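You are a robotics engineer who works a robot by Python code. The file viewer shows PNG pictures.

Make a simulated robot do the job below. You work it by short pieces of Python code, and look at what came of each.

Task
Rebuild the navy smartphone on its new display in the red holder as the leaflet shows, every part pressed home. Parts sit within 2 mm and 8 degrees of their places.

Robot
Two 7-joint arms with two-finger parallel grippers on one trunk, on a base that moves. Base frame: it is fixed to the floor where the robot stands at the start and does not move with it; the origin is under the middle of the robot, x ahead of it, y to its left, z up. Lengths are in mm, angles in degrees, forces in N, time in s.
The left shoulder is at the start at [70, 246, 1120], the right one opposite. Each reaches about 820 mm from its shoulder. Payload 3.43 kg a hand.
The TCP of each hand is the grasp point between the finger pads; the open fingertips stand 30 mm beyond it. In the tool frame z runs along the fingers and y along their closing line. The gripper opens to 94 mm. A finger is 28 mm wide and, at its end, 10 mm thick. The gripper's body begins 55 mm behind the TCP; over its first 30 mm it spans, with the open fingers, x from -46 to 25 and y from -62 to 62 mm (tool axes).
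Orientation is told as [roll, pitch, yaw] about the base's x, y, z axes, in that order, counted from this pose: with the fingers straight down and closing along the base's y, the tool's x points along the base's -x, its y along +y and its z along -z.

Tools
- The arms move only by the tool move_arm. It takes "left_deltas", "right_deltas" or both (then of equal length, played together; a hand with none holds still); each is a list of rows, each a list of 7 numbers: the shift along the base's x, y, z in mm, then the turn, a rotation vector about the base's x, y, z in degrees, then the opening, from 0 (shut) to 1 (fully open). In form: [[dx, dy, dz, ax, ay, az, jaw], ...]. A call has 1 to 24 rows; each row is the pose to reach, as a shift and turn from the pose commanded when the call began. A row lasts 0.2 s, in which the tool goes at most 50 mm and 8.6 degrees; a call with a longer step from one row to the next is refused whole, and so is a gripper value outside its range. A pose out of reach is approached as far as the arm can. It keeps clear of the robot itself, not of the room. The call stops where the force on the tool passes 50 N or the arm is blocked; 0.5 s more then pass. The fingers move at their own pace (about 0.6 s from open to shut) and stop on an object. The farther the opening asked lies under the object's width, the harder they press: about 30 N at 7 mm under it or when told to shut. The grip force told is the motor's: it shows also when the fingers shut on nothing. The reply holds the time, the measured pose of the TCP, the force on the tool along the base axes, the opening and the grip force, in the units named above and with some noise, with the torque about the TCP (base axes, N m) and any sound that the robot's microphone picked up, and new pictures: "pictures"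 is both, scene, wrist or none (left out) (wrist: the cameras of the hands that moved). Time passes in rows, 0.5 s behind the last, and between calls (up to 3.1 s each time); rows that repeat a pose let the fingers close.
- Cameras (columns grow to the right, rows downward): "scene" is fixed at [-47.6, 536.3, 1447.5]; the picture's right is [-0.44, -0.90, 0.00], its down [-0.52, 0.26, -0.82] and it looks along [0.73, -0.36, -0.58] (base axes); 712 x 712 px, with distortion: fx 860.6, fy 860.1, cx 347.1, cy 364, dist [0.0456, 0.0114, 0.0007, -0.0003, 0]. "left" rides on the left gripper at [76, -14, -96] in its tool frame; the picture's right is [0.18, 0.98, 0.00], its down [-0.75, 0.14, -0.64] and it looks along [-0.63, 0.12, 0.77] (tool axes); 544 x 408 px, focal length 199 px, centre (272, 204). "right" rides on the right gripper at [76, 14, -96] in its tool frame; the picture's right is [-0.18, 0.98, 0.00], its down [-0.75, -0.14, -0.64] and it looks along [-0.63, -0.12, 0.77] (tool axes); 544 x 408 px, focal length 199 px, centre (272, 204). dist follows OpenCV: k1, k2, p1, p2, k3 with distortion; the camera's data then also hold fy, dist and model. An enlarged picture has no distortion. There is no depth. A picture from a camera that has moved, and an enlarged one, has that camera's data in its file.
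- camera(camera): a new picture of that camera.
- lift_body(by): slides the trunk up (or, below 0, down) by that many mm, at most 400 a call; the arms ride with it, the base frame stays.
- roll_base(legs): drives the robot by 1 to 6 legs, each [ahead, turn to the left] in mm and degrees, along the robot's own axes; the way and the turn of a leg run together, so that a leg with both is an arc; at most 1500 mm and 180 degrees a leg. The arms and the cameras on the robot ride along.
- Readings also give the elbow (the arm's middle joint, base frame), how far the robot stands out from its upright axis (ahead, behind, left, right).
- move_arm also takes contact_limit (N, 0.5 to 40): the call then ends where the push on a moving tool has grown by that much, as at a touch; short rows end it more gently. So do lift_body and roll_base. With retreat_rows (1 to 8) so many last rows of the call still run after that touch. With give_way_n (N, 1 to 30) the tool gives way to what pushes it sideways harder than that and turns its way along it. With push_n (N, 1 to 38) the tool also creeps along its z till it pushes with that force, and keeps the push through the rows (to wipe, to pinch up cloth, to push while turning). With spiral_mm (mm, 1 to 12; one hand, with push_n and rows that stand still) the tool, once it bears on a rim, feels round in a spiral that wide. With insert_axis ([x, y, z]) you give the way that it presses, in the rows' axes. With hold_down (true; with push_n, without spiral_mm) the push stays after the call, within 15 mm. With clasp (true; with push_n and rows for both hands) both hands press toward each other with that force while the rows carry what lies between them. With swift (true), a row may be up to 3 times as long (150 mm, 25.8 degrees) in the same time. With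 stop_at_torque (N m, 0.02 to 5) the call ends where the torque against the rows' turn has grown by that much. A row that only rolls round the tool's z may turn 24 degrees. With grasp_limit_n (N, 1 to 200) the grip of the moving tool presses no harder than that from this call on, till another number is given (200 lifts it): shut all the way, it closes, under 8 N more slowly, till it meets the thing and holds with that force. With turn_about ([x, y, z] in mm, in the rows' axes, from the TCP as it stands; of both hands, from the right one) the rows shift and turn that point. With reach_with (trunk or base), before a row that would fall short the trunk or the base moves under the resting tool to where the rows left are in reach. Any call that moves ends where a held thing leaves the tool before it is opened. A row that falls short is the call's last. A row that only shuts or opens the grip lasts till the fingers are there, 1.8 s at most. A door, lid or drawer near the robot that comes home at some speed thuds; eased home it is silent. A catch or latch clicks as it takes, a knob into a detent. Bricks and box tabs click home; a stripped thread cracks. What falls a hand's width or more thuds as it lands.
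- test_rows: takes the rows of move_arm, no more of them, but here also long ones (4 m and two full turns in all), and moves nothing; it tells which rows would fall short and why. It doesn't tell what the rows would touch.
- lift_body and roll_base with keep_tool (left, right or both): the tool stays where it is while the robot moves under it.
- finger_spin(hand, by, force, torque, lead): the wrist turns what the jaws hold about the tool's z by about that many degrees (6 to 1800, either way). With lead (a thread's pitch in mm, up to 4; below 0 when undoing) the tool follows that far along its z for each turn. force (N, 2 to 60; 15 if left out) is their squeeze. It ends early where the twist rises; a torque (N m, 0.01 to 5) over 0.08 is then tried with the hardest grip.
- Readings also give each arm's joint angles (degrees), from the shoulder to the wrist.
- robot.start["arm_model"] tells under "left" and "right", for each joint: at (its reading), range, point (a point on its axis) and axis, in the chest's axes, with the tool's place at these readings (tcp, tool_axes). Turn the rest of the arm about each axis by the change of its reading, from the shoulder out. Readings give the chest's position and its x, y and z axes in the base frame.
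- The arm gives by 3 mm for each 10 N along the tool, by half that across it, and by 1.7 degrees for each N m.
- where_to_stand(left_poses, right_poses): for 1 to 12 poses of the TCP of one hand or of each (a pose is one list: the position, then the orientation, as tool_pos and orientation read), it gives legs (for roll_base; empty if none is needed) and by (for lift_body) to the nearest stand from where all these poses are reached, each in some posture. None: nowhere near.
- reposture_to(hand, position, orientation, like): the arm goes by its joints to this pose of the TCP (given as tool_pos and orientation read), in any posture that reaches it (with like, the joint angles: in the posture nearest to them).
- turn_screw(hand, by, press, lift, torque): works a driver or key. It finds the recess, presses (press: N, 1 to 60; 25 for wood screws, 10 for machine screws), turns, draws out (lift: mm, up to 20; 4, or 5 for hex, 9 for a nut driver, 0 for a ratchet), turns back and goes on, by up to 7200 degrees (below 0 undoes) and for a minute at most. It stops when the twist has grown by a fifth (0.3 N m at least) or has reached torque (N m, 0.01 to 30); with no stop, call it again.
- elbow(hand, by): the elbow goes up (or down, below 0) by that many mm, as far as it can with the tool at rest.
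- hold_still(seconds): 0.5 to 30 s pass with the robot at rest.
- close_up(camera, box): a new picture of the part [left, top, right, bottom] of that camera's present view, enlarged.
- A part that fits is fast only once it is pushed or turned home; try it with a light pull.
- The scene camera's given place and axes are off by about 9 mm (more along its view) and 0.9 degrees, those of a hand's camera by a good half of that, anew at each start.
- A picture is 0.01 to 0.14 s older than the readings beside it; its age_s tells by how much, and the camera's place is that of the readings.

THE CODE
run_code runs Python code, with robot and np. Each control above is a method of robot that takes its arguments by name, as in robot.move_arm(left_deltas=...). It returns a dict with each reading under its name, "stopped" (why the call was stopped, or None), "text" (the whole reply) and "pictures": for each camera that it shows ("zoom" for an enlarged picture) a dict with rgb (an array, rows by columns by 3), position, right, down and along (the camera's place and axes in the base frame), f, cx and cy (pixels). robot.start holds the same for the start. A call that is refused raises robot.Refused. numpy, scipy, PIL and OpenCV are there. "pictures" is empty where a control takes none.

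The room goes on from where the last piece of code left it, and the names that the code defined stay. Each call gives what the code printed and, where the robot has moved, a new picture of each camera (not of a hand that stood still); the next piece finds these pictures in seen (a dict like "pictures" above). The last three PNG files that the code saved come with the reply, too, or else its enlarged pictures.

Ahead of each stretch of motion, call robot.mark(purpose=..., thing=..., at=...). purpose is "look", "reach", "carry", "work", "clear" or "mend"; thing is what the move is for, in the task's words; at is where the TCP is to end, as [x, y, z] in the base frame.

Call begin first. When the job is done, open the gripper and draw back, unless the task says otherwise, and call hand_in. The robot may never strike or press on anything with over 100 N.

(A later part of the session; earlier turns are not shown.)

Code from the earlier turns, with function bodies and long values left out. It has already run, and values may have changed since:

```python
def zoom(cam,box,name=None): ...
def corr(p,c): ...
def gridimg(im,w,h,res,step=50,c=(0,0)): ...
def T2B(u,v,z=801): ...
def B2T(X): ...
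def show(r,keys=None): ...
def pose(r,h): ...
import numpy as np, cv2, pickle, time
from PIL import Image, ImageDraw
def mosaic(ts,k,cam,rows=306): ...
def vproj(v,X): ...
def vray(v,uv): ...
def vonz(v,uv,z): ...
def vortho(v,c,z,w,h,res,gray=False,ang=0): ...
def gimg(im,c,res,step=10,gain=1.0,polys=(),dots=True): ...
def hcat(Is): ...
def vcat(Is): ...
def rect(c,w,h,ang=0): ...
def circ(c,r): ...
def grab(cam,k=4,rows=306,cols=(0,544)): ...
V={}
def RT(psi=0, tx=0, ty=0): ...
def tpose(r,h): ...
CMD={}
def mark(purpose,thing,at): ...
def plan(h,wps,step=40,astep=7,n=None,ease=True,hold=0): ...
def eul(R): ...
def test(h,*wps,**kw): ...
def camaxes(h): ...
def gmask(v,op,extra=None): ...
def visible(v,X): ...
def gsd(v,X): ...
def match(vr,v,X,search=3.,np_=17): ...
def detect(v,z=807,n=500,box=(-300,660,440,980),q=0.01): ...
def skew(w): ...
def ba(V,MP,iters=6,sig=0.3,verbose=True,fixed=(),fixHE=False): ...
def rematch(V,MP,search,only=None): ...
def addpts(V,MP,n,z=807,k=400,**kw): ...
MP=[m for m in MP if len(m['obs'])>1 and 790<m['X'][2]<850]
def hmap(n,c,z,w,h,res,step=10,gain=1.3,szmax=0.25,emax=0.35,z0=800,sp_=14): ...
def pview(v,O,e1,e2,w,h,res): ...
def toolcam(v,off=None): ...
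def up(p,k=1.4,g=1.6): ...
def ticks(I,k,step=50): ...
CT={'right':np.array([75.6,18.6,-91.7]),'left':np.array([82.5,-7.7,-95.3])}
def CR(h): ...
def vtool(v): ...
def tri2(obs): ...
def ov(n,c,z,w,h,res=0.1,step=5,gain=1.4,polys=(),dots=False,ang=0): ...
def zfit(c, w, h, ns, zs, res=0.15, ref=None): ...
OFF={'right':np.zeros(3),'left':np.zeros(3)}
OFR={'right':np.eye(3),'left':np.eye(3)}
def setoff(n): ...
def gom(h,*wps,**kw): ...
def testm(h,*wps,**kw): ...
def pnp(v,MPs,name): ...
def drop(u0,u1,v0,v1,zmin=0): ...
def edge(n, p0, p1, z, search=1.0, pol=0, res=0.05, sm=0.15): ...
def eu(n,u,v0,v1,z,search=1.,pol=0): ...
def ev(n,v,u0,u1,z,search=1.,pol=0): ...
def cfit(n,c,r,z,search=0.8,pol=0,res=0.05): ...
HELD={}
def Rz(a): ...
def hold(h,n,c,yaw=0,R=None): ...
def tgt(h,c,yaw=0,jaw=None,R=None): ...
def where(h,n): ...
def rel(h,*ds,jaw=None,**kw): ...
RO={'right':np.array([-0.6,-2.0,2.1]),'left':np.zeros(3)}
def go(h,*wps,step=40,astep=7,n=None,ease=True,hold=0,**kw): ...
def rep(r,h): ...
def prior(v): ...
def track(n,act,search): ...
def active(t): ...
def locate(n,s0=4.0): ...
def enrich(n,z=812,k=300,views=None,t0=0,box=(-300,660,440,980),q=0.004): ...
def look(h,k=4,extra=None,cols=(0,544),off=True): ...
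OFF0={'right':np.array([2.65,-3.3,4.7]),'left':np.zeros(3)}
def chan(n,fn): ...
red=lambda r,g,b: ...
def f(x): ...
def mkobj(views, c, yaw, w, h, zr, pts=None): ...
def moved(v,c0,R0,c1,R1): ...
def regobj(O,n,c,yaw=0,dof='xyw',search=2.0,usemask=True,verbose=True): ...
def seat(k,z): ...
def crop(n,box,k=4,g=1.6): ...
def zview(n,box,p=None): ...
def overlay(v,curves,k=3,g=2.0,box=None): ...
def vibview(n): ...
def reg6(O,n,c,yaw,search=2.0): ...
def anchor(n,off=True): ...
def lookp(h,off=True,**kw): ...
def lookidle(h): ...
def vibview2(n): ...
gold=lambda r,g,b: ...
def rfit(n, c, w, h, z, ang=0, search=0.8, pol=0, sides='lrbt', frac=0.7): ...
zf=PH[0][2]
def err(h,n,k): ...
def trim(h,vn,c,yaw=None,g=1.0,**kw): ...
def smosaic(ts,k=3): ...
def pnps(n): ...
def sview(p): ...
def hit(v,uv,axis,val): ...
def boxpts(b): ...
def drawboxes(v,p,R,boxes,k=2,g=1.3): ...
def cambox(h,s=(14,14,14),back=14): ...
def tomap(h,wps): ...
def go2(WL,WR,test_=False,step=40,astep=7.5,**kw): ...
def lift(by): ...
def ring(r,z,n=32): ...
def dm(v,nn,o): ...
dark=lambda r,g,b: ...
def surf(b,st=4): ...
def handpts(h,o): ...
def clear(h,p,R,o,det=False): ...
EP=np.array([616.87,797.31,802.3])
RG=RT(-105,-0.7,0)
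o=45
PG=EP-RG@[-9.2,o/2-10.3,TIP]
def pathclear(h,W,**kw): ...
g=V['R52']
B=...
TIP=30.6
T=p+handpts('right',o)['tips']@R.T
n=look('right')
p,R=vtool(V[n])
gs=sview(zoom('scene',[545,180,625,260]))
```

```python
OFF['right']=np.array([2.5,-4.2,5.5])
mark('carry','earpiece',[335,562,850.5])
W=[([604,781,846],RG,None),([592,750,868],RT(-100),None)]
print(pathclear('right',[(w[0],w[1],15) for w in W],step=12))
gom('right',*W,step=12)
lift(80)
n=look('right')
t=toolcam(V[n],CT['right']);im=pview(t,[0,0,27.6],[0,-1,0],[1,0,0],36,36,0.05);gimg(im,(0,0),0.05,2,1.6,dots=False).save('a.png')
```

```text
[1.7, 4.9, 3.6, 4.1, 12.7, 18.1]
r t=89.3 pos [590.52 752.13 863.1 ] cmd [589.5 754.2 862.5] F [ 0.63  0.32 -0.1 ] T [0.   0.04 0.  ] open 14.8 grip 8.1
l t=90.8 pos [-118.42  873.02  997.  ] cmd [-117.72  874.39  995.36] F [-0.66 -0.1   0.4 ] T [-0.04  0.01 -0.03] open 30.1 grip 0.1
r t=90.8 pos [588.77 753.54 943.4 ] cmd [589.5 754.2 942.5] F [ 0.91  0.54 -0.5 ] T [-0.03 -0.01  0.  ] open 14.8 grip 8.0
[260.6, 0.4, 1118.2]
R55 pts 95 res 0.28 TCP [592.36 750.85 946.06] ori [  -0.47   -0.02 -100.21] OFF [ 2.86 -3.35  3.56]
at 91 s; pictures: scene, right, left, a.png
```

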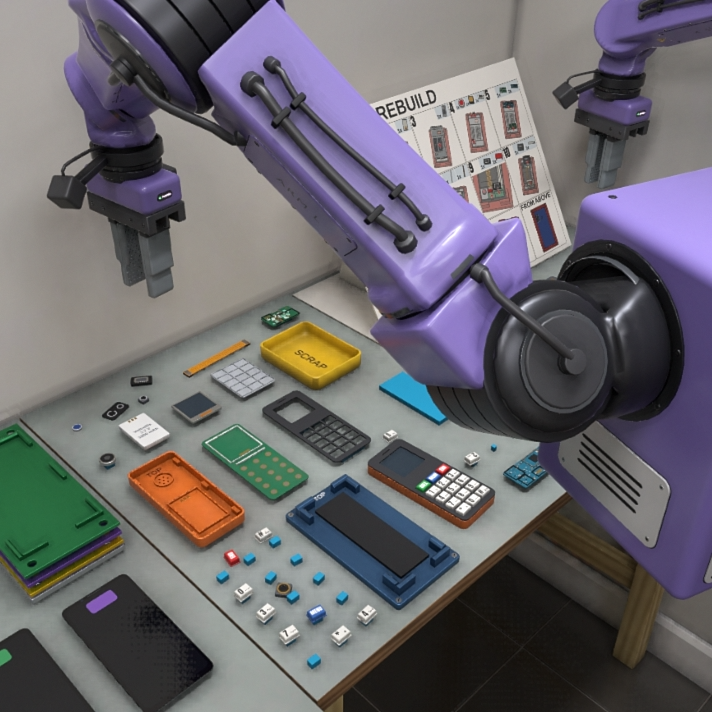

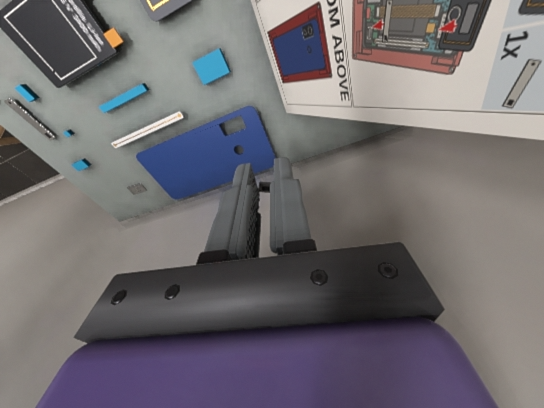

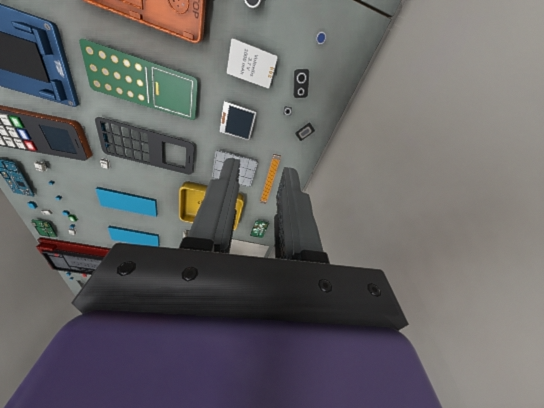

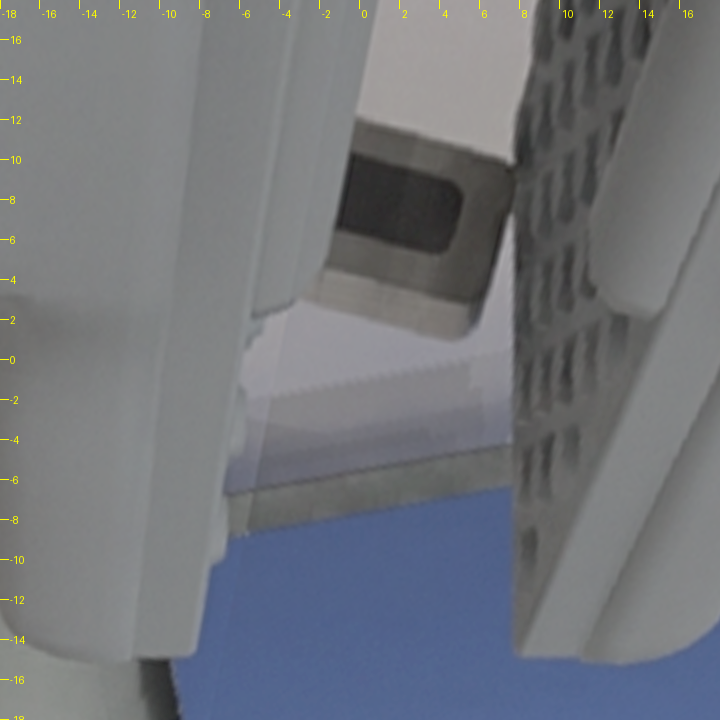

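```python
HELD['right']=(np.array([-8.2,-0.2,27.5]),RT(0).T@Rz(-16))
OFR['right']=np.eye(3);OFF['right']=np.array([2.8,-3.0,3.5]);OFF0['right']=np.array([2.7,-3.2,4.7]);RO['right']=np.array([-0.6,-2.0,0.6])
t=tgt('right',[332,570,zf+12]);print(t[0],eul(t[1]))
gom('right',([480,660,925],RT(-45),None),([345,566,885],RT(12),None),t,astep=7.5)
n=lookp('right');print(where('right',n))
trim('right',n,[332,570,zf+3.5],n=3)
n=lookp('right');print(where('right',n)[0]-[332,570,zf])
ov(n,(332,565),zf+3,50,50,0.07,gain=1.5).save('a.png')
```

```text
[334.07 562.06 859.25] [ 0.  0. 16.]
r t=95.2 pos [330.34 562.97 855.8 ] cmd [331.27 565.06 855.75] F [ 0.92 -0.4  -0.4 ] T [ 0.01 -0.   -0.01] open 14.8 grip 8.1
R56 pts 178 res 0.17 TCP [333.98 560.84 858.84] ori [ 0.12  0.08 16.19] OFF [ 2.71 -4.22  3.09]
  phone pts 50 res 0.21 seen at [ 0.12 -0.21 -0.11 -0.08 -0.   -0.04] TCP [333.87 560.99 858.93] [ 0.2   0.06 16.23] OFF [ 2.6  -4.07  3.18]
(array([331.71, 569.  , 831.46]), array([0.17, 0.12, 0.23]))
r t=96.3 pos [330.74 564.21 848.6 ] cmd [331.56 566.06 847.54] F [-0.42  0.66 -0.6 ] T [0.   0.04 0.02] open 14.8 grip 8.6
R57 pts 181 res 0.20 TCP [335.01 562.64 850.87] ori [ 0.14  0.14 16.17] OFF [ 3.46 -3.42  3.33]
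  phone pts 45 res 0.18 seen at [ 0.1  -0.21 -0.09 -0.05  0.03  0.01] TCP [334.9  562.83 850.96] [ 0.18  0.09 16.16] OFF [ 3.34 -3.23  3.42]
[0.74 0.83 3.73]
at 96 s; pictures: scene, right, a.png
```

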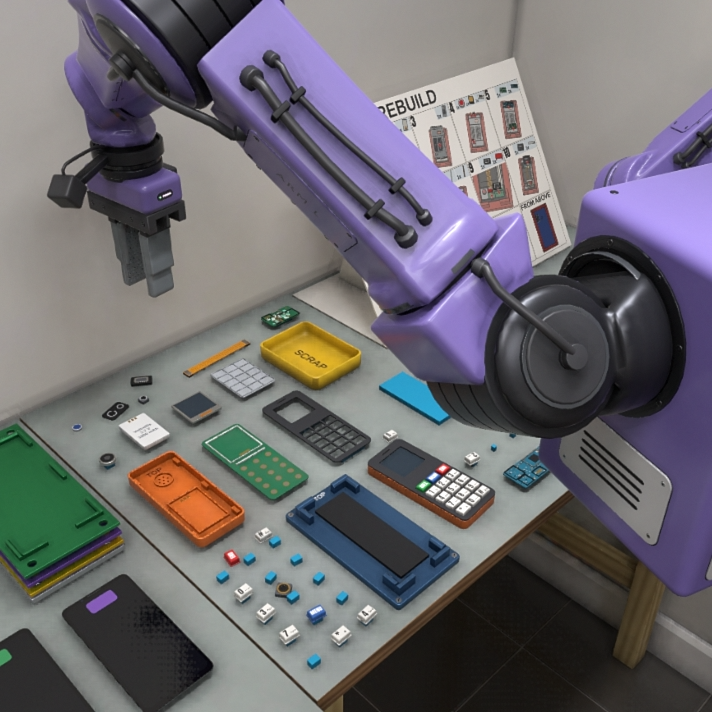

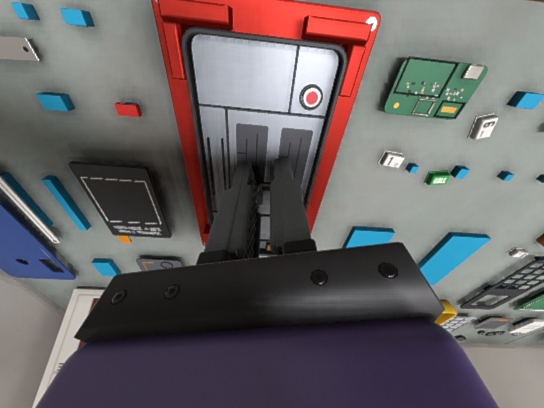

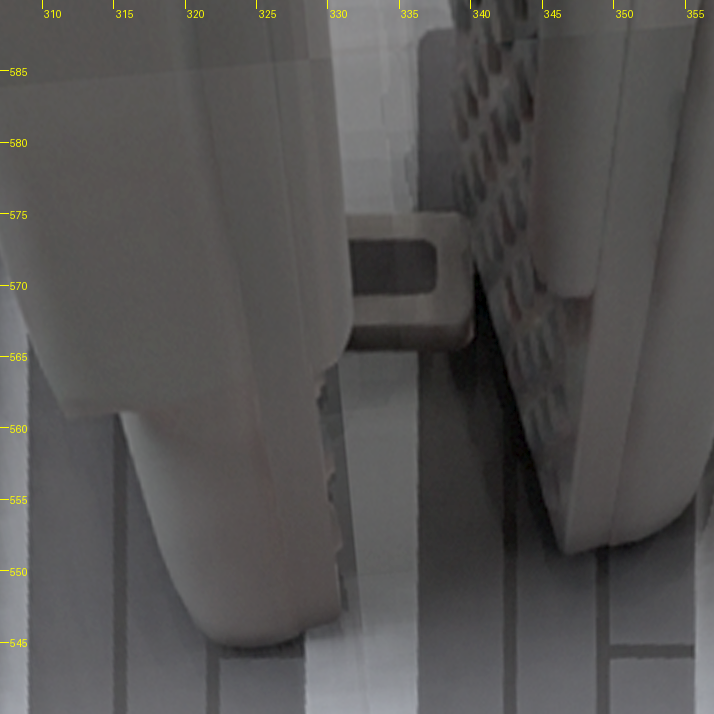

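```python
c=where('right',n)[0]
go('right',(CMD['right']['p']+[0,0,-0.3],None,22),n=1,ease=False)
mark('reach','earpiece',[c[0],c[1]-9.5,zf+31.9])
gom('right',([c[0]-0.2,c[1]-9.5,zf+31.9],RT(0),23),n=3)
n=lookp('right')
q=rfit(n,c,3.85*0+9.8,3.85,zf+3.0,0,1.0,-1,sides='rbt',frac=0.4);print(q)
ov(n,(332,567),zf+3,40,40,0.05,gain=1.5,polys=[(rect(q,9.8,3.85,q[4]),(0,255,0))]).save('a.png')
```

```text
r t=96.8 pos [330.8  563.77 848.2 ] cmd [331.56 566.06 847.24] F [ 1.05 -0.97  0.6 ] T [-0.02 -0.03  0.03] open 21.9 grip 0.0
r t=97.9 pos [330.48 560.83 851.  ] cmd [329.2  564.56 848.23] F [-0.6   0.41  0.2 ] T [ 0.03 -0.01 -0.01] open 21.9 grip 0.1
R58 pts 127 res 0.13 TCP [332.32 560.88 852.31] ori [-0.21 -0.06 -0.16] OFF [ 3.12 -3.69  4.08]
  phone pts 52 res 0.14 seen at [ 0.12 -0.2  -0.07 -0.03  0.01  0.  ] TCP [332.19 561.06 852.38] [-0.18 -0.08 -0.16] OFF [ 2.99 -3.51  4.15]
[332.78 571.17   9.8    3.94  -0.14]
at 98 s; pictures: scene, right, a.png
```

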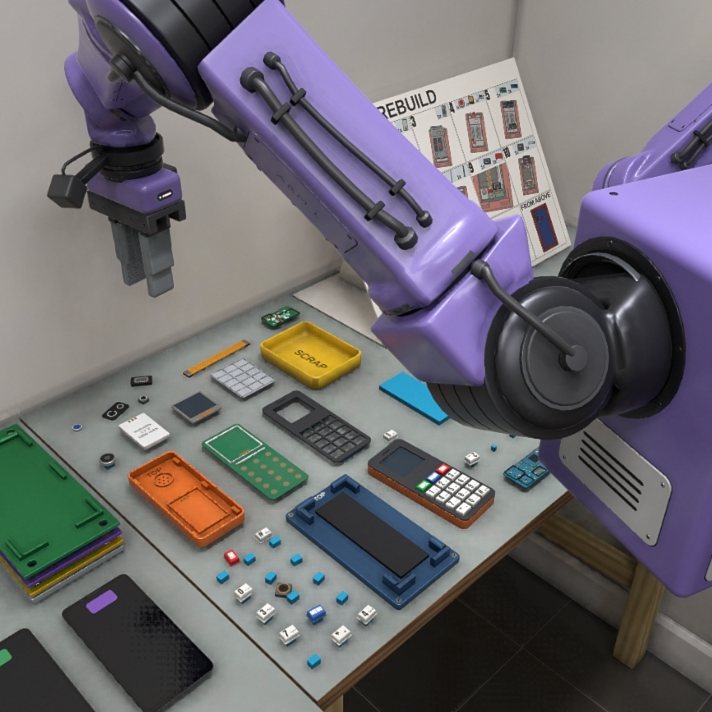

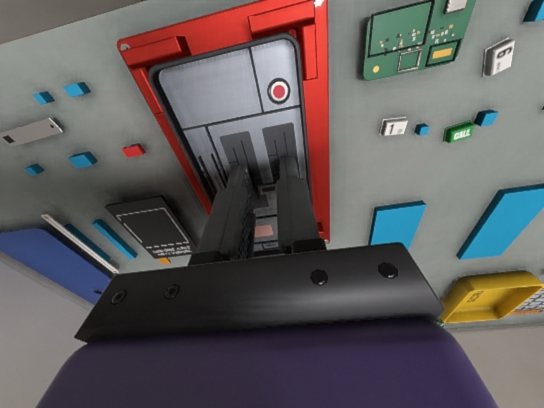

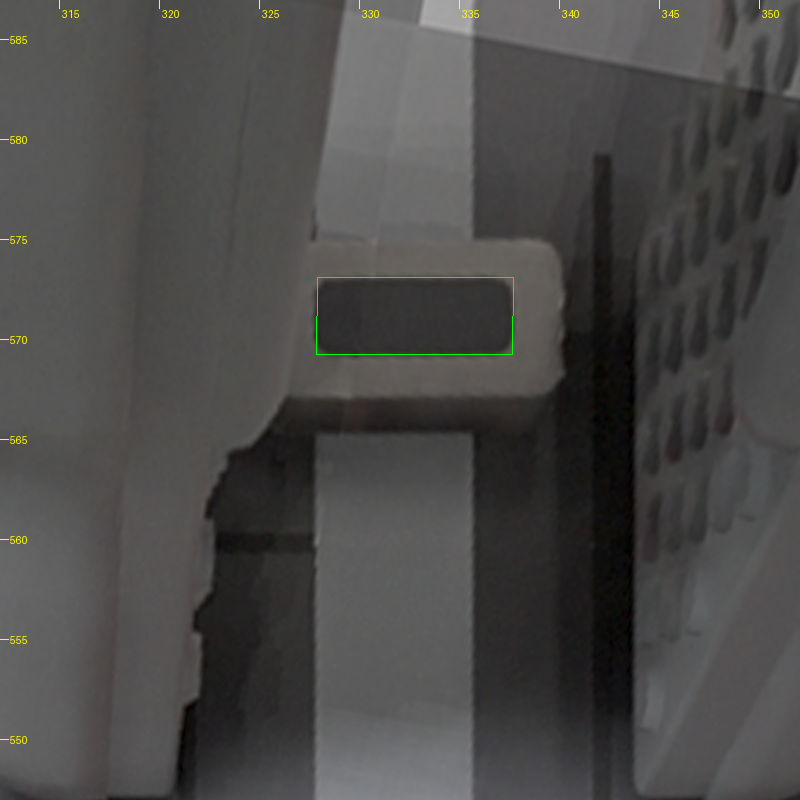

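```python
go('right',(CMD['right']['p']+[0.35,0.55,-0.8],None,22),n=1,ease=False)
go('right',(None,None,4),n=1,hold=1,grasp_limit_n=10)
n=lookp('right');q=rfit(n,q,9.8,3.9,zf+3.0,0,1.0,-1,sides='rbt',frac=0.3);print(q,vtool(V[n])[0][2]-zf)
hold('right',n,[q[0],q[1],zf+3.0],eul(vtool(V[n])[1])[2]);ng=n
mark('carry','earpiece',tgt('right',seat('ear',zf+3))[0])
gom('right',tgt('right',[333,575,zf+14]),tgt('right',seat('ear',zf+16)+[-1,-4,0]),tgt('right',seat('ear',zf+12.5)),step=18)
n=lookp('right');print(err('right',n,'ear'),where('right',n)[1])
hcat([crop(a,(248,165,282,200),g=2) for a in(ng,n)]).save('a.png')
```

```text
r t=98.4 pos [329.77 562.84 849.3 ] cmd [329.55 565.11 847.43] F [-0.06  0.13 -0.4 ] T [ 0.01 -0.    0.01] open 21.9 grip 0.1
r t=99.5 pos [329.45 562.52 850.6 ] cmd [329.55 565.11 847.43] F [-0.53 -1.3   0.  ] T [0.02 0.   0.  ] open 14.6 grip 8.3
R59 pts 127 res 0.16 TCP [332.62 561.75 851.98] ori [-0.24 -0.06 -0.12] OFF [ 3.07 -3.36  4.55]
  phone pts 49 res 0.13 seen at [ 0.13 -0.2  -0.09 -0.06 -0.01 -0.  ] TCP [332.5  561.92 852.07] [-0.18 -0.05 -0.12] OFF [ 2.95 -3.19  4.64]
[332.93 571.83   9.8    3.94   1.99] 32.317964747562996
in hand [-10.    -0.38  29.29]
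r t=101.1 pos [340.55 630.   859.4 ] cmd [340.8  633.24 856.93] F [ 0.   -0.32  0.8 ] T [-0.04 -0.01  0.01] open 14.6 grip 8.8
R60 pts 92 res 0.25 TCP [344.38 629.54 861.33] ori [-0.41 -0.11 -0.1 ] OFF [ 3.58 -3.7   4.4 ]
  phone pts 147 res 0.30 seen at [ 0.11 -0.24 -0.03  0.13 -0.   -0.06] TCP [344.2  629.87 861.21] [-0.54 -0.11 -0.04] OFF [ 3.4  -3.37  4.28]
[ 0.48 -0.36 12.09] [-0.35 -0.05 -0.04]
at 101 s; pictures: scene, right, a.png
```

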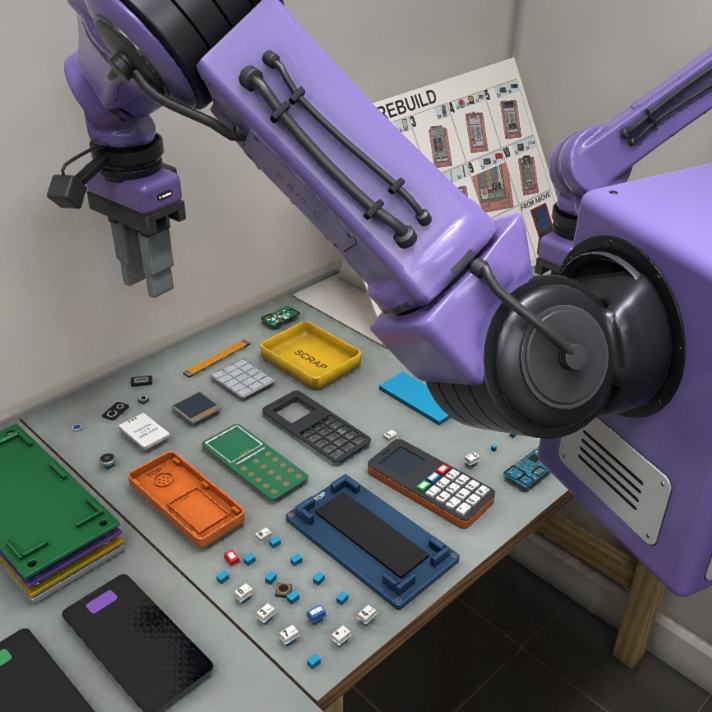

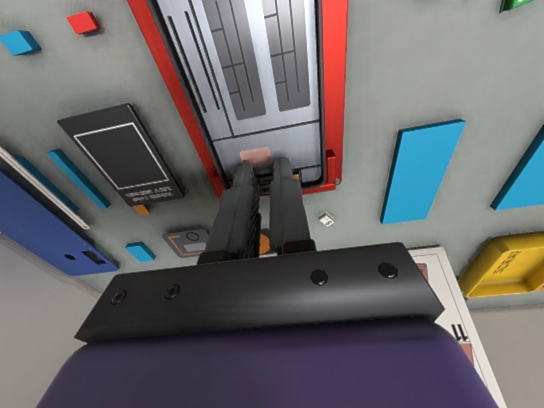

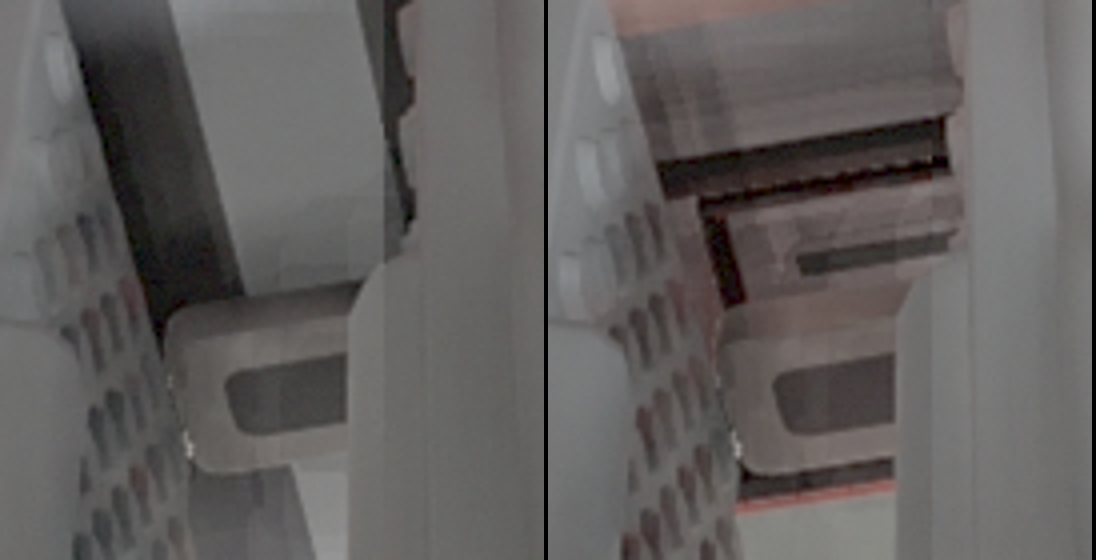

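```python
trim('right',n,seat('ear',zf+5.7),g=0.9,n=3)
n=lookp('right');e=err('right',n,'ear');print(e)
if max(abs(e[:2]))>0.3:
    trim('right',n,seat('ear',zf+5.7),g=0.7,n=1);n=lookp('right');print(err('right',n,'ear'))
s=seat('ear',zf);c=where('right',n)[0]
vz=zview(n,[243,163,288,196.75])
overlay(vz,[(rect(c,9.8,3.9),c[2],(255,0,0)),(rect(c,15,8),c[2]-3,(255,255,0)),(rect(s,15.7,9),zf,(0,255,0)),(np.array([[330,632.8],[356,632.8]]),zf,(0,255,255))],2.2,2.2).save('a.png')
```

```text
r t=102.1 pos [341.02 630.79 852.1 ] cmd [340.37 633.56 850.54] F [-0.41 -0.29  1.2 ] T [0.   0.01 0.03] open 14.6 grip 8.6
R61 pts 91 res 0.31 TCP [343.8  629.76 854.81] ori [-0.25 -0.11 -0.12] OFF [ 3.43 -3.8   4.27]
  phone pts 147 res 0.32 seen at [ 0.11 -0.23 -0.02  0.1   0.   -0.05] TCP [343.63 630.06 854.72] [-0.36 -0.11 -0.06] OFF [ 3.26 -3.5   4.18]
[-0.08 -0.08  5.62]
at 102 s; pictures: scene, right, a.png
```

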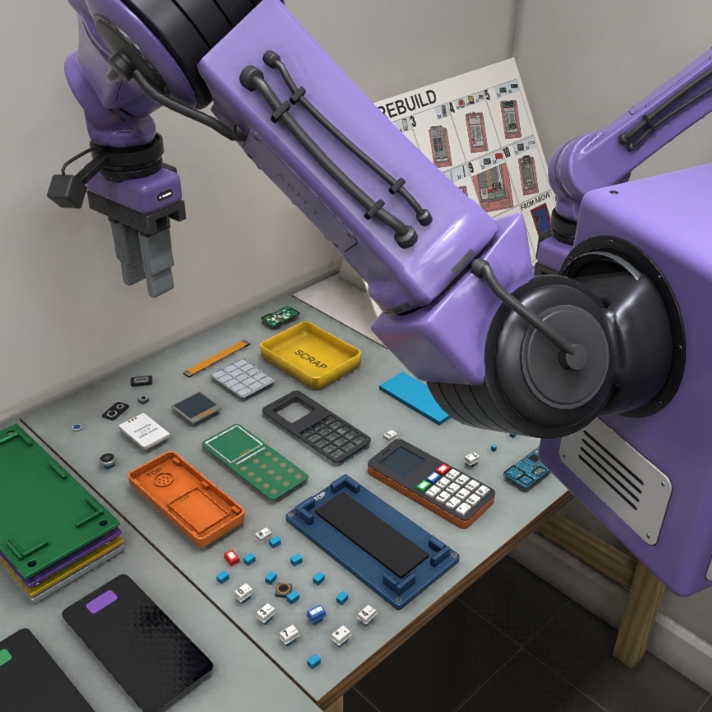

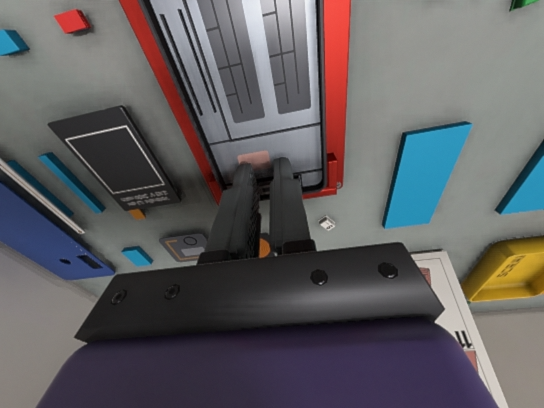

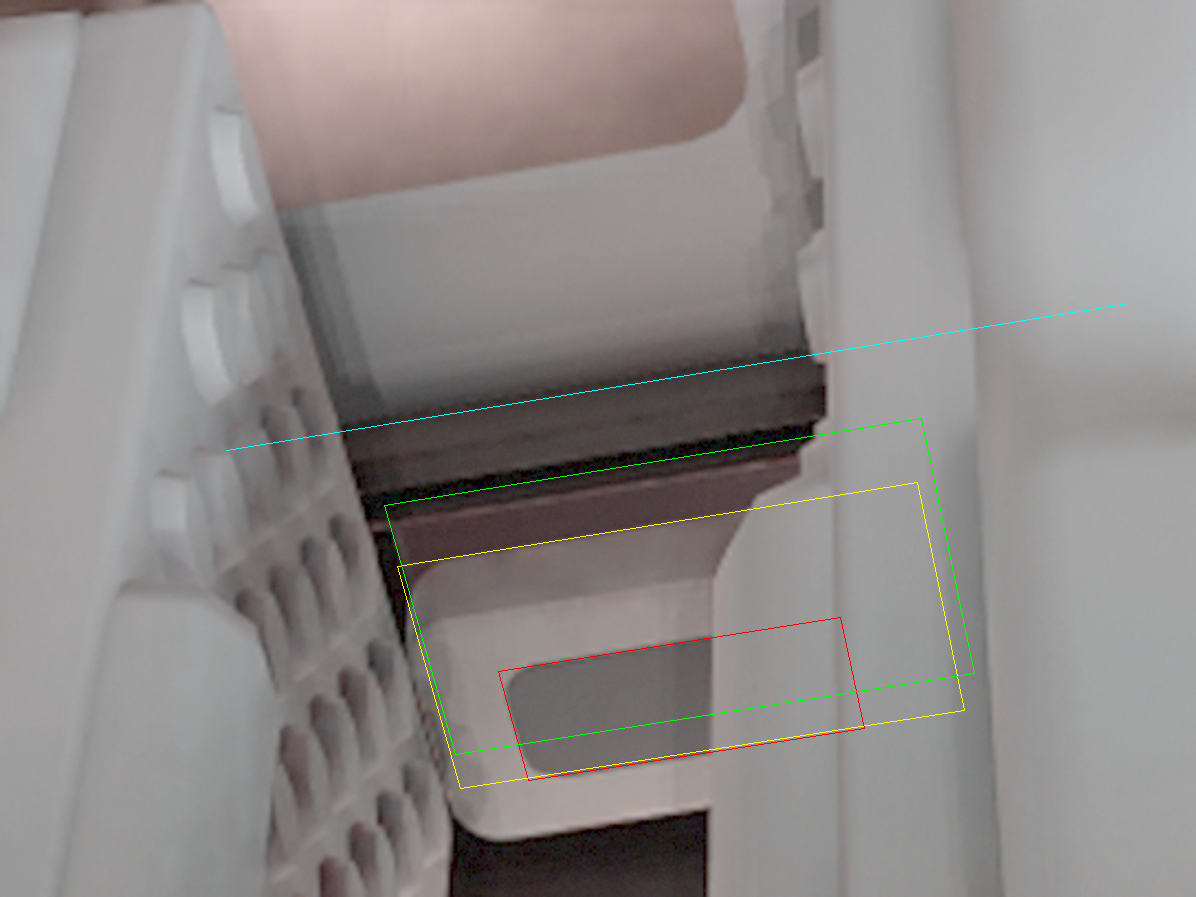

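```python
go('right',(CMD['right']['p']+[0,0,0.4],None,19.5),n=1,ease=False)
n=lookp('right');s=seat('ear',zf)
q=rfit(n,s,9.8,3.9,zf+3.0,0,1.0,-1,sides='rbt',frac=0.4);print(q,s)
ov(n,s,zf+3,32,30,0.04,step=2,gain=2,polys=[(rect(s,9.8,3.9),(0,255,0))]).save('a.png')
```

```text
r t=102.4 pos [341.05 630.89 852.1 ] cmd [340.37 633.56 850.94] F [-0.1   0.35  0.6 ] T [ 0.06  0.   -0.01] open 19.4 grip 0.1
R62 pts 91 res 0.33 TCP [343.82 629.79 854.85] ori [-0.25 -0.09 -0.13] OFF [ 3.45 -3.77  3.91]
  phone pts 147 res 0.31 seen at [ 0.09 -0.24 -0.02  0.05 -0.04 -0.05] TCP [343.69 630.07 854.81] [-0.31 -0.06 -0.07] OFF [ 3.32 -3.49  3.86]
[343.95 640.18   9.8    3.92   0.22] [344.16 639.95 819.75]
at 102 s; pictures: scene, right, a.png
```

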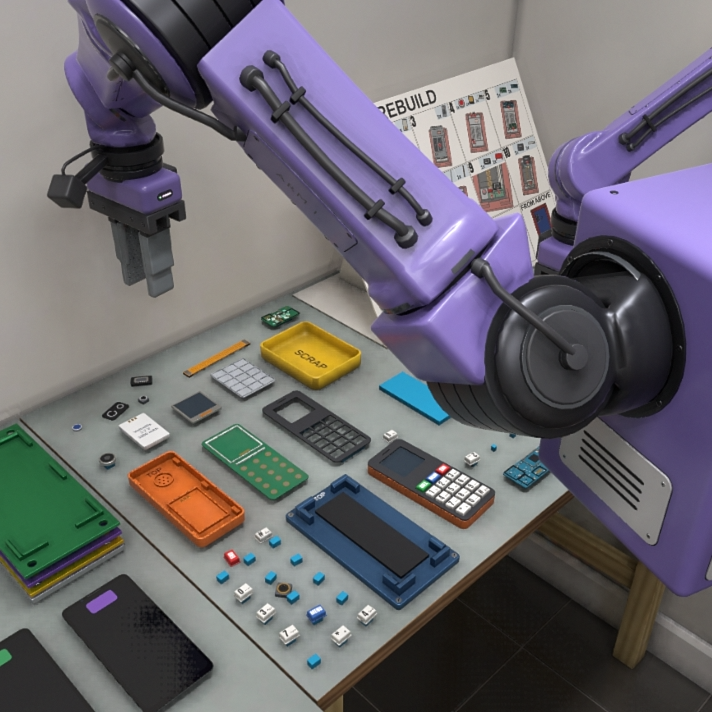

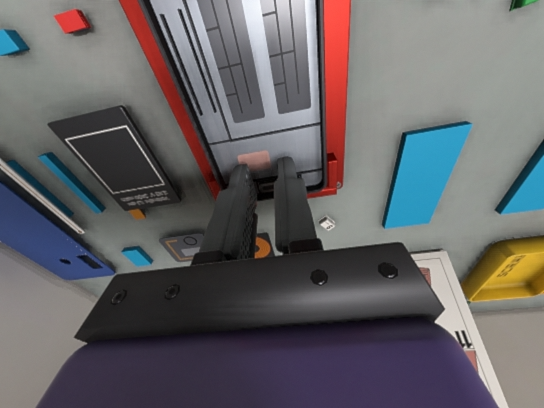

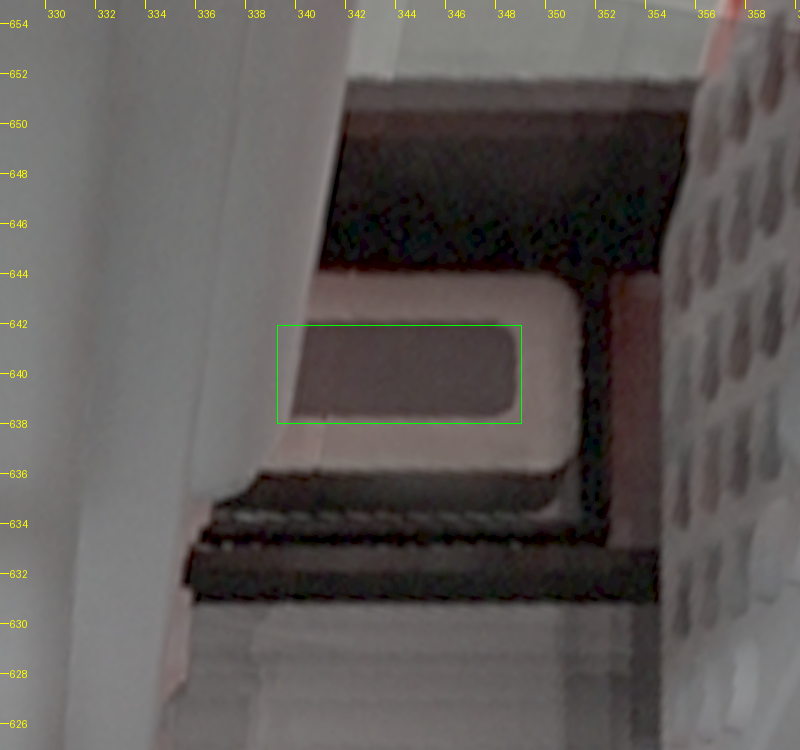

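```python
mark('work','earpiece',[344,630,853.2])
go('right',(CMD['right']['p']+[0.3,0,0.6],None,0),n=1,ease=False,hold=1)
rel('right',[0,0,-6.2],n=4,ease=False,hold=1)
n=lookp('right',off=False);print(vtool(V[n])[0][2]-zf)
# boards, as they lie on their pedestals
vcat([hcat([ov('R40',(111,502),810.2,84,40,0.07,step=5,gain=1.1)]),hcat([ov('R57',(242,501),810.3,60,42,0.07,gain=1.1),ov('R39',(242,501),810.3,60,42,0.07,gain=1.1)])]).save('a.png')
```

```text
r t=103.8 pos [340.73 631.2  852.6 ] cmd [340.67 633.56 851.54] F [-0.1   0.03 -0.1 ] T [0.01 0.02 0.01] open 0.0 grip 12.8
r t=104.9 pos [340.6  631.14 850.1 ] cmd [340.67 633.56 845.34] F [ 1.93 -0.52  9.8 ] T [ 0.04 -0.05  0.02] open 0.0 grip 12.7
R63 pts 90 res 0.34 TCP [344.01 629.46 853.2 ] ori [-0.02 -0.19  0.13] OFF [ 3.34 -4.1   7.86]
  phone pts 147 res 0.33 seen at [ 0.08 -0.25 -0.09  0.09  0.06 -0.04] TCP [343.86 629.77 853.2 ] [-0.11 -0.25  0.17] OFF [ 3.19 -3.79  7.85]
33.44634137473008
at 105 s; pictures: scene, right, a.png
```

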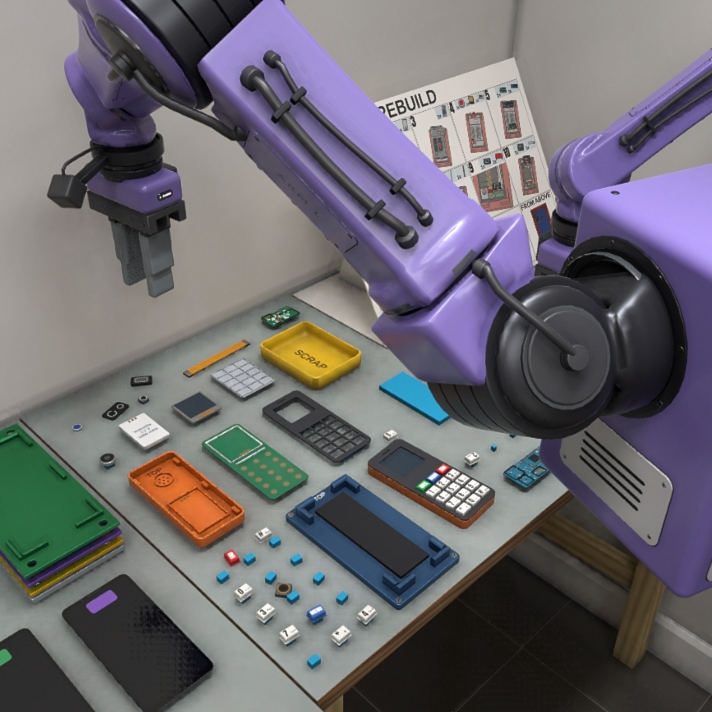

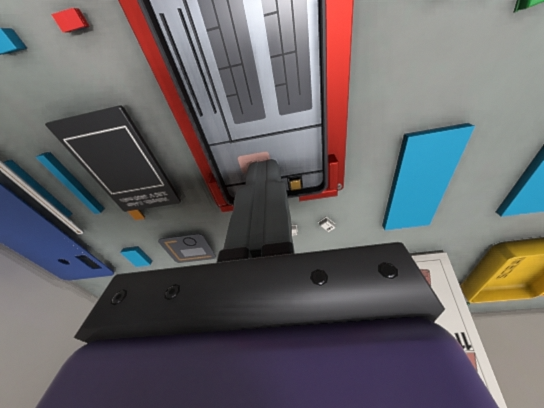

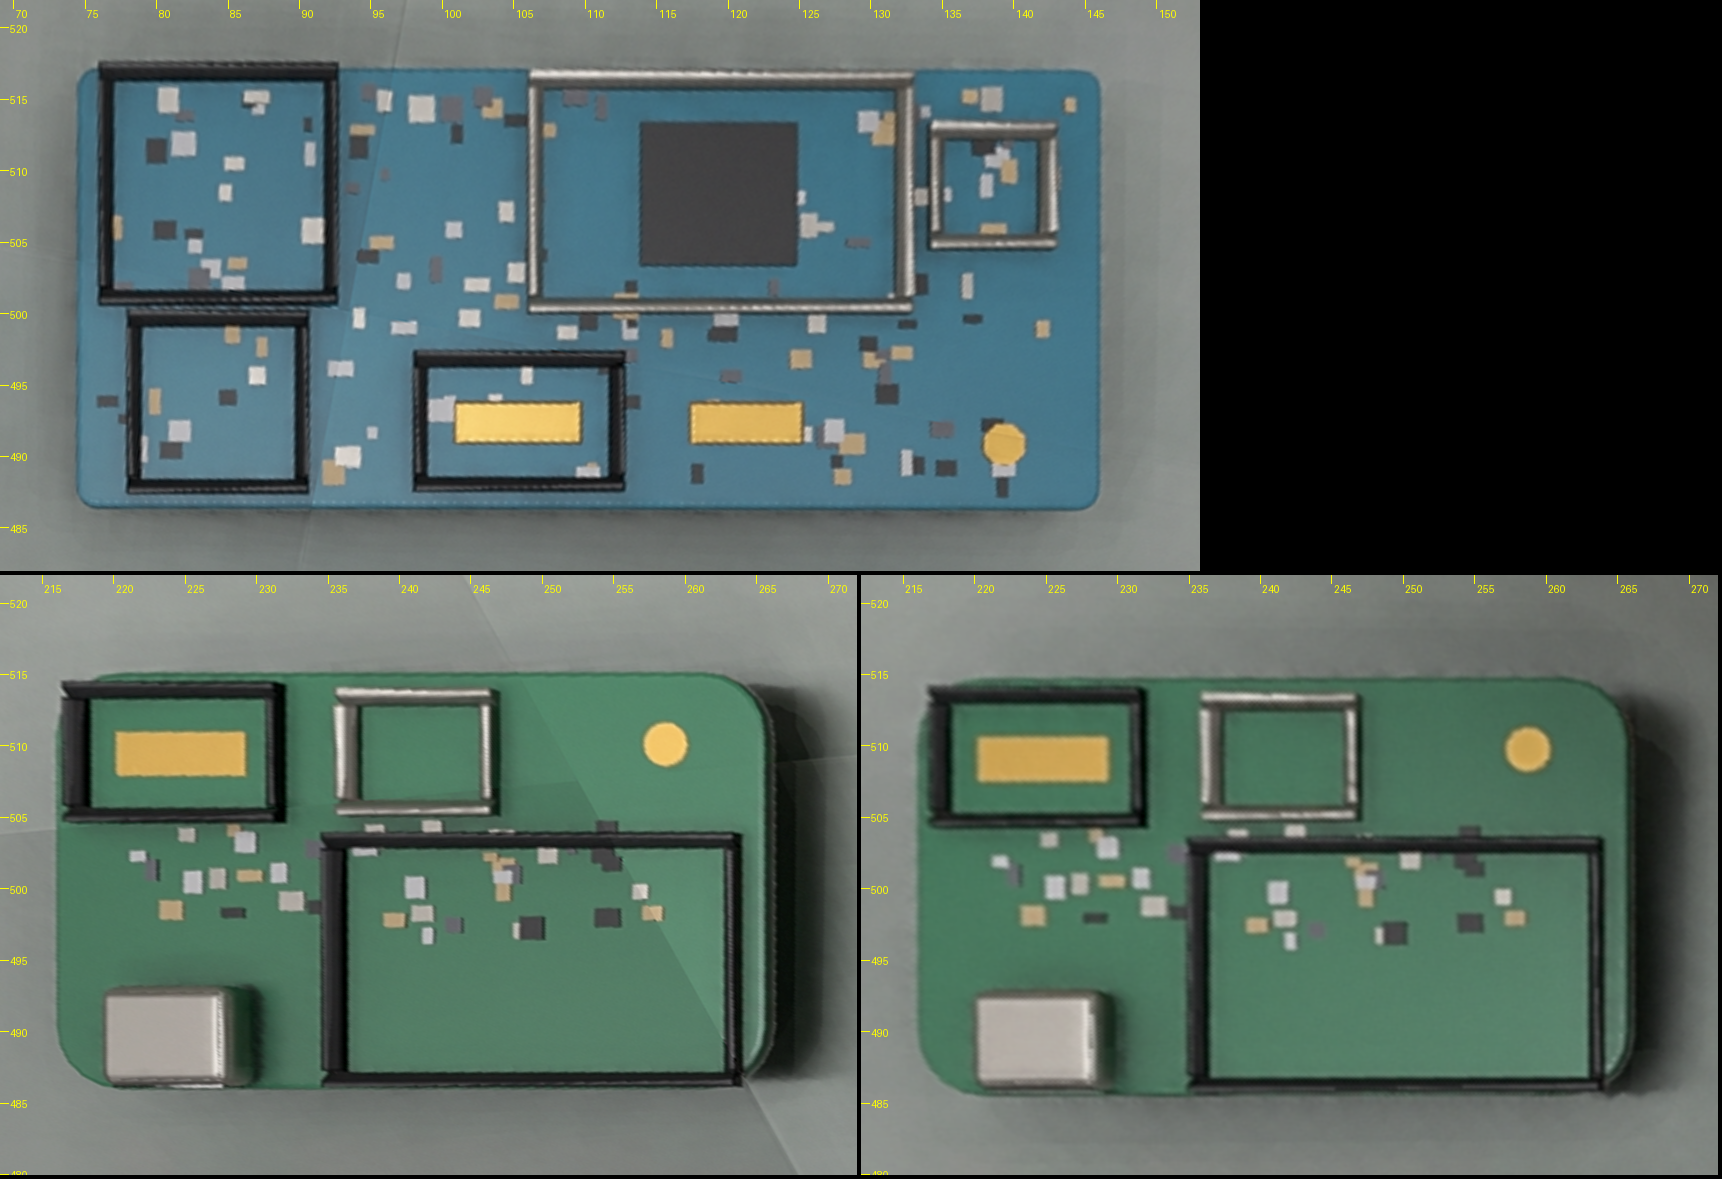

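```python
OFF['right']=np.array([3.0,-3.3,4.0]);OFR['right']=np.eye(3)
obs=[]
for a in('R57','R39','R40','R19','R21','R58','R1'):
    q=rfit(a,(225.2,489.6),7.4,6.2,813.2,0,1.2,1,frac=0.5);print(a,q,V[a]['o']);obs.append((a,[q[0],q[1],813.2]))
print(tri2(obs))
print([ (m['X'][2].round(2)) for m in MP if 218<m['X'][0]<264 and 487<m['X'][1]<513 and m.get('sz',9)<0.1 and m.get('e',9)<0.4])
W=[([343,628,872],RT(0),10),([260,520,880],RT(0),18),([225.2,499,858],RT(0),18)]
testm('right',*W,([225.2,499,842],),([230,499,870],),([335.5,501,875],),([335.5,501,853],))
```

```text
R57 [226.11 489.6    8.02   5.44   0.59] [338.53 484.87 942.95]
R39 [226.12 489.19   8.04   5.51   0.9 ] [325.42 471.22 973.7 ]
R40 [225.39 489.1    8.21   6.     0.44] [ 87.5  469.28 950.25]
R19 [225.76 489.5    7.44   5.46   0.54] [235.25 534.25 947.  ]
R21 [225.76 489.51   7.43   5.47   0.73] [234.4  534.36 924.61]
R58 [226.09 490.16   7.78   4.28   4.93] [313.5 485.8 944.8]
R1 [225.86 489.17   7.62   5.89   0.71] [ 361.41  432.21 1145.72]
(array([225.77, 489.45, 812.79]), array([0.16, 0.23, 0.29, 0.09, 0.1 , 0.72, 0.22]))
[np.float64(810.46), np.float64(810.44), np.float64(810.37), np.float64(810.35), np.float64(810.3), np.float64(810.56), np.float64(810.43), np.float64(810.38), np.float64(810.55)]
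11 every row is in reach
at 105 s; pictures: scene
```

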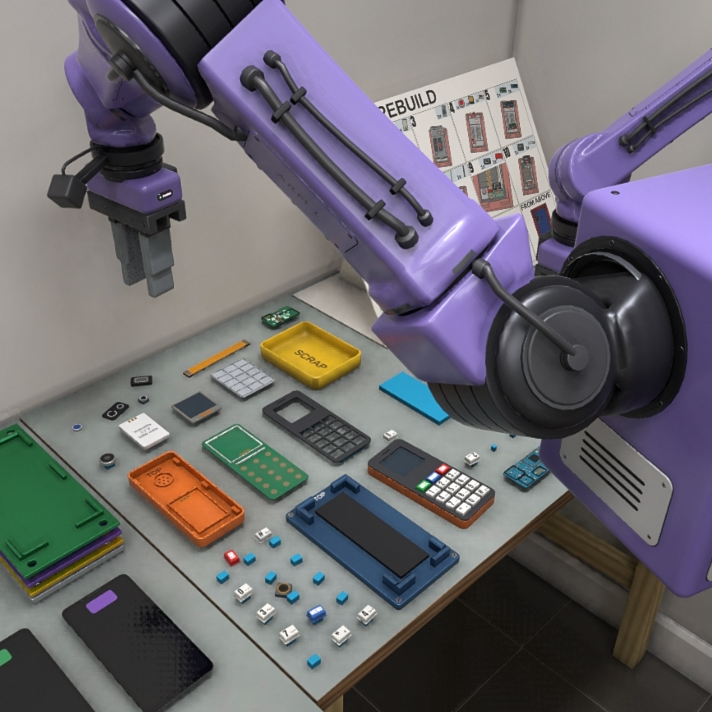

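```python
mark('clear','earpiece',[300,570,880])
gom('right',([343,628,872],RT(0),6),([300,570,882],RT(0),16))
n=lookp('right')
a=rfit(chan(n,gold),seat('fcam',0),7.1,7.1,zf+4.2,0,1.0,1);b=rfit(n,seat('ear',0),9.8,3.9,zf+3.0,0,1.0,-1);print(a,seat('fcam',0),b,seat('ear',0))
I1=ov(n,(340,632),zf+3,80,36,0.07,gain=1.3)
mark('reach','green sub board',[225.8,498.8,842])
gom('right',([225.8,498.8,856],RT(0),16))
n=look('right');q=rfit(n,(225.8,489.5),7.6,5.6,812.9,0,1.0,1,frac=0.5);print(q)
vcat([I1,ov(n,(238,498),810.3,80,42,0.07,gain=1.1)]).save('a.png')
```

```text
r t=106.1 pos [296.56 571.64 879.8 ] cmd [297.  573.3 878. ] F [ 0.66  0.1  -0.6 ] T [-0.   -0.01 -0.02] open 15.9 grip 0.0
R64 pts 217 res 0.19 TCP [299.95 569.46 881.85] ori [ 0.12 -0.26  0.05] OFF [ 2.95 -3.84  3.85]
  phone pts 153 res 0.17 seen at [ 0.16 -0.2  -0.04  0.04 -0.03 -0.07] TCP [299.81 569.65 881.92] [ 0.09 -0.23  0.12] OFF [ 2.81 -3.65  3.92]
[323.98 640.67   7.08   6.06   0.85] [324.16 639.93   0.  ] [343.8  639.72  10.38   4.02   0.34] [344.16 639.95   0.  ]
r t=108.1 pos [223.63 500.91 855.7 ] cmd [222.99 502.45 852.08] F [-0.    0.32 -0.7 ] T [-0.04  0.01 -0.03] open 15.9 grip 0.0
R65 pts 93 res 0.33 TCP [226.45 500.45 857.42] ori [0.02 0.44 0.02] OFF [ 3.46 -2.01  5.34]
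[225.63 489.32   9.02   6.75   0.17]
at 108 s; pictures: scene, right, a.png
```

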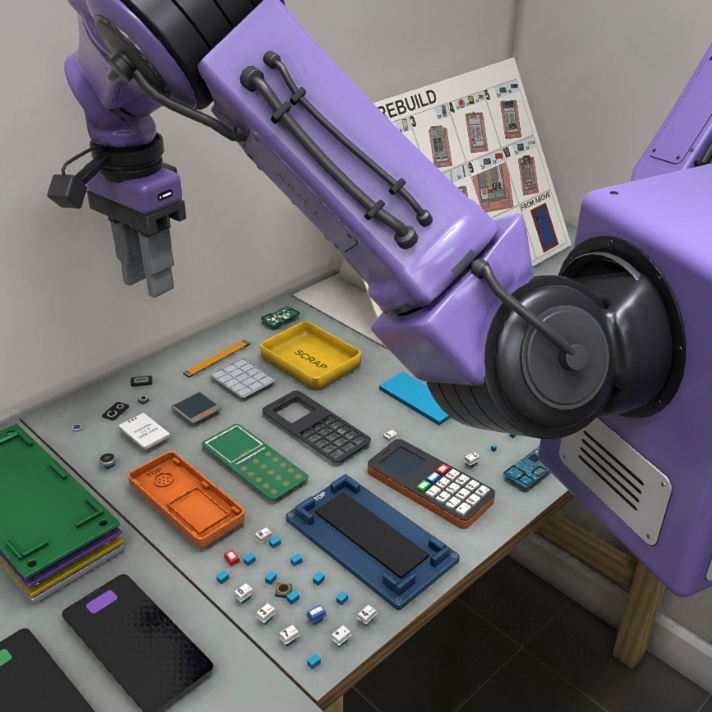

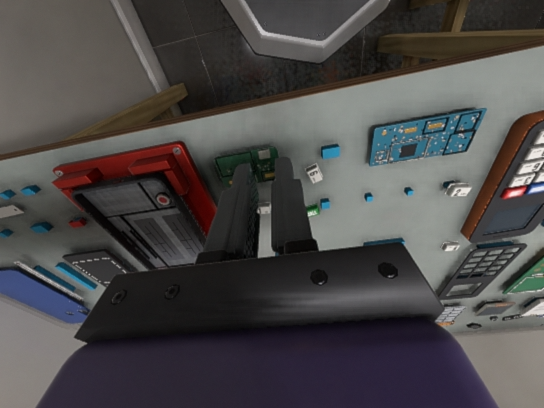

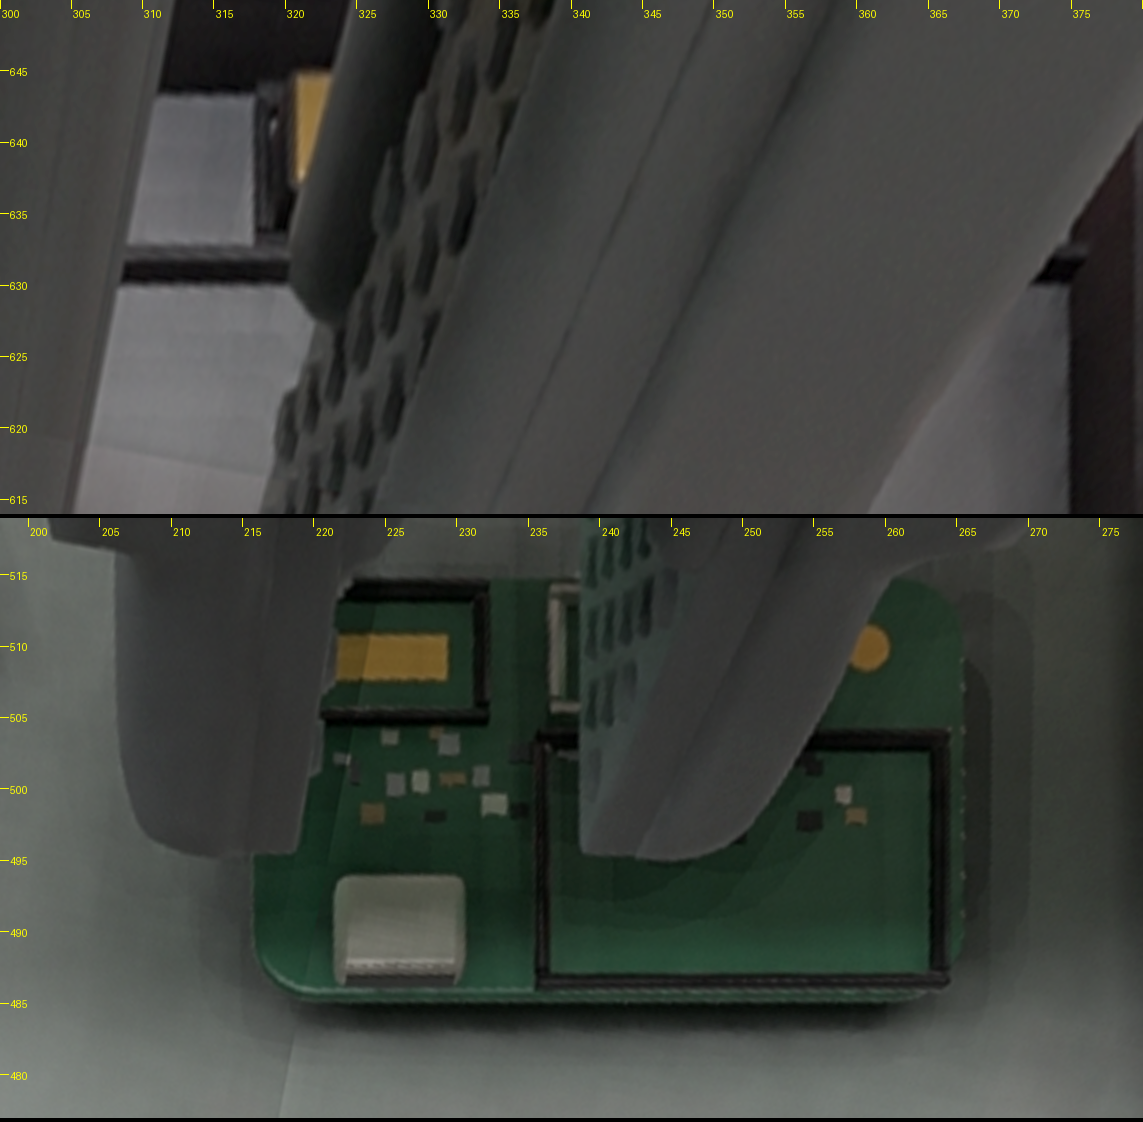

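```python
gom('right',([225.65,499.3,842.0],RT(0),16),n=5,hold=1)
n=look('right');print(vtool(V[n])[0][2]-TIP-810.3)
ov(n,(232,498),810.3,60,42,0.06,gain=1.5).save('a.png')
```

```text
r t=109.4 pos [222.15 500.23 840.1 ] cmd [222.19 501.31 836.66] F [0.54 0.04 2.3 ] T [-0.01 -0.05  0.03] open 15.9 grip 0.0
R66 pts 92 res 0.37 TCP [225.44 498.98 841.93] ori [-0.28  0.04  0.06] OFF [ 3.25 -2.32  5.27]
1.0269271816538321
at 109 s; pictures: scene, right, a.png
```

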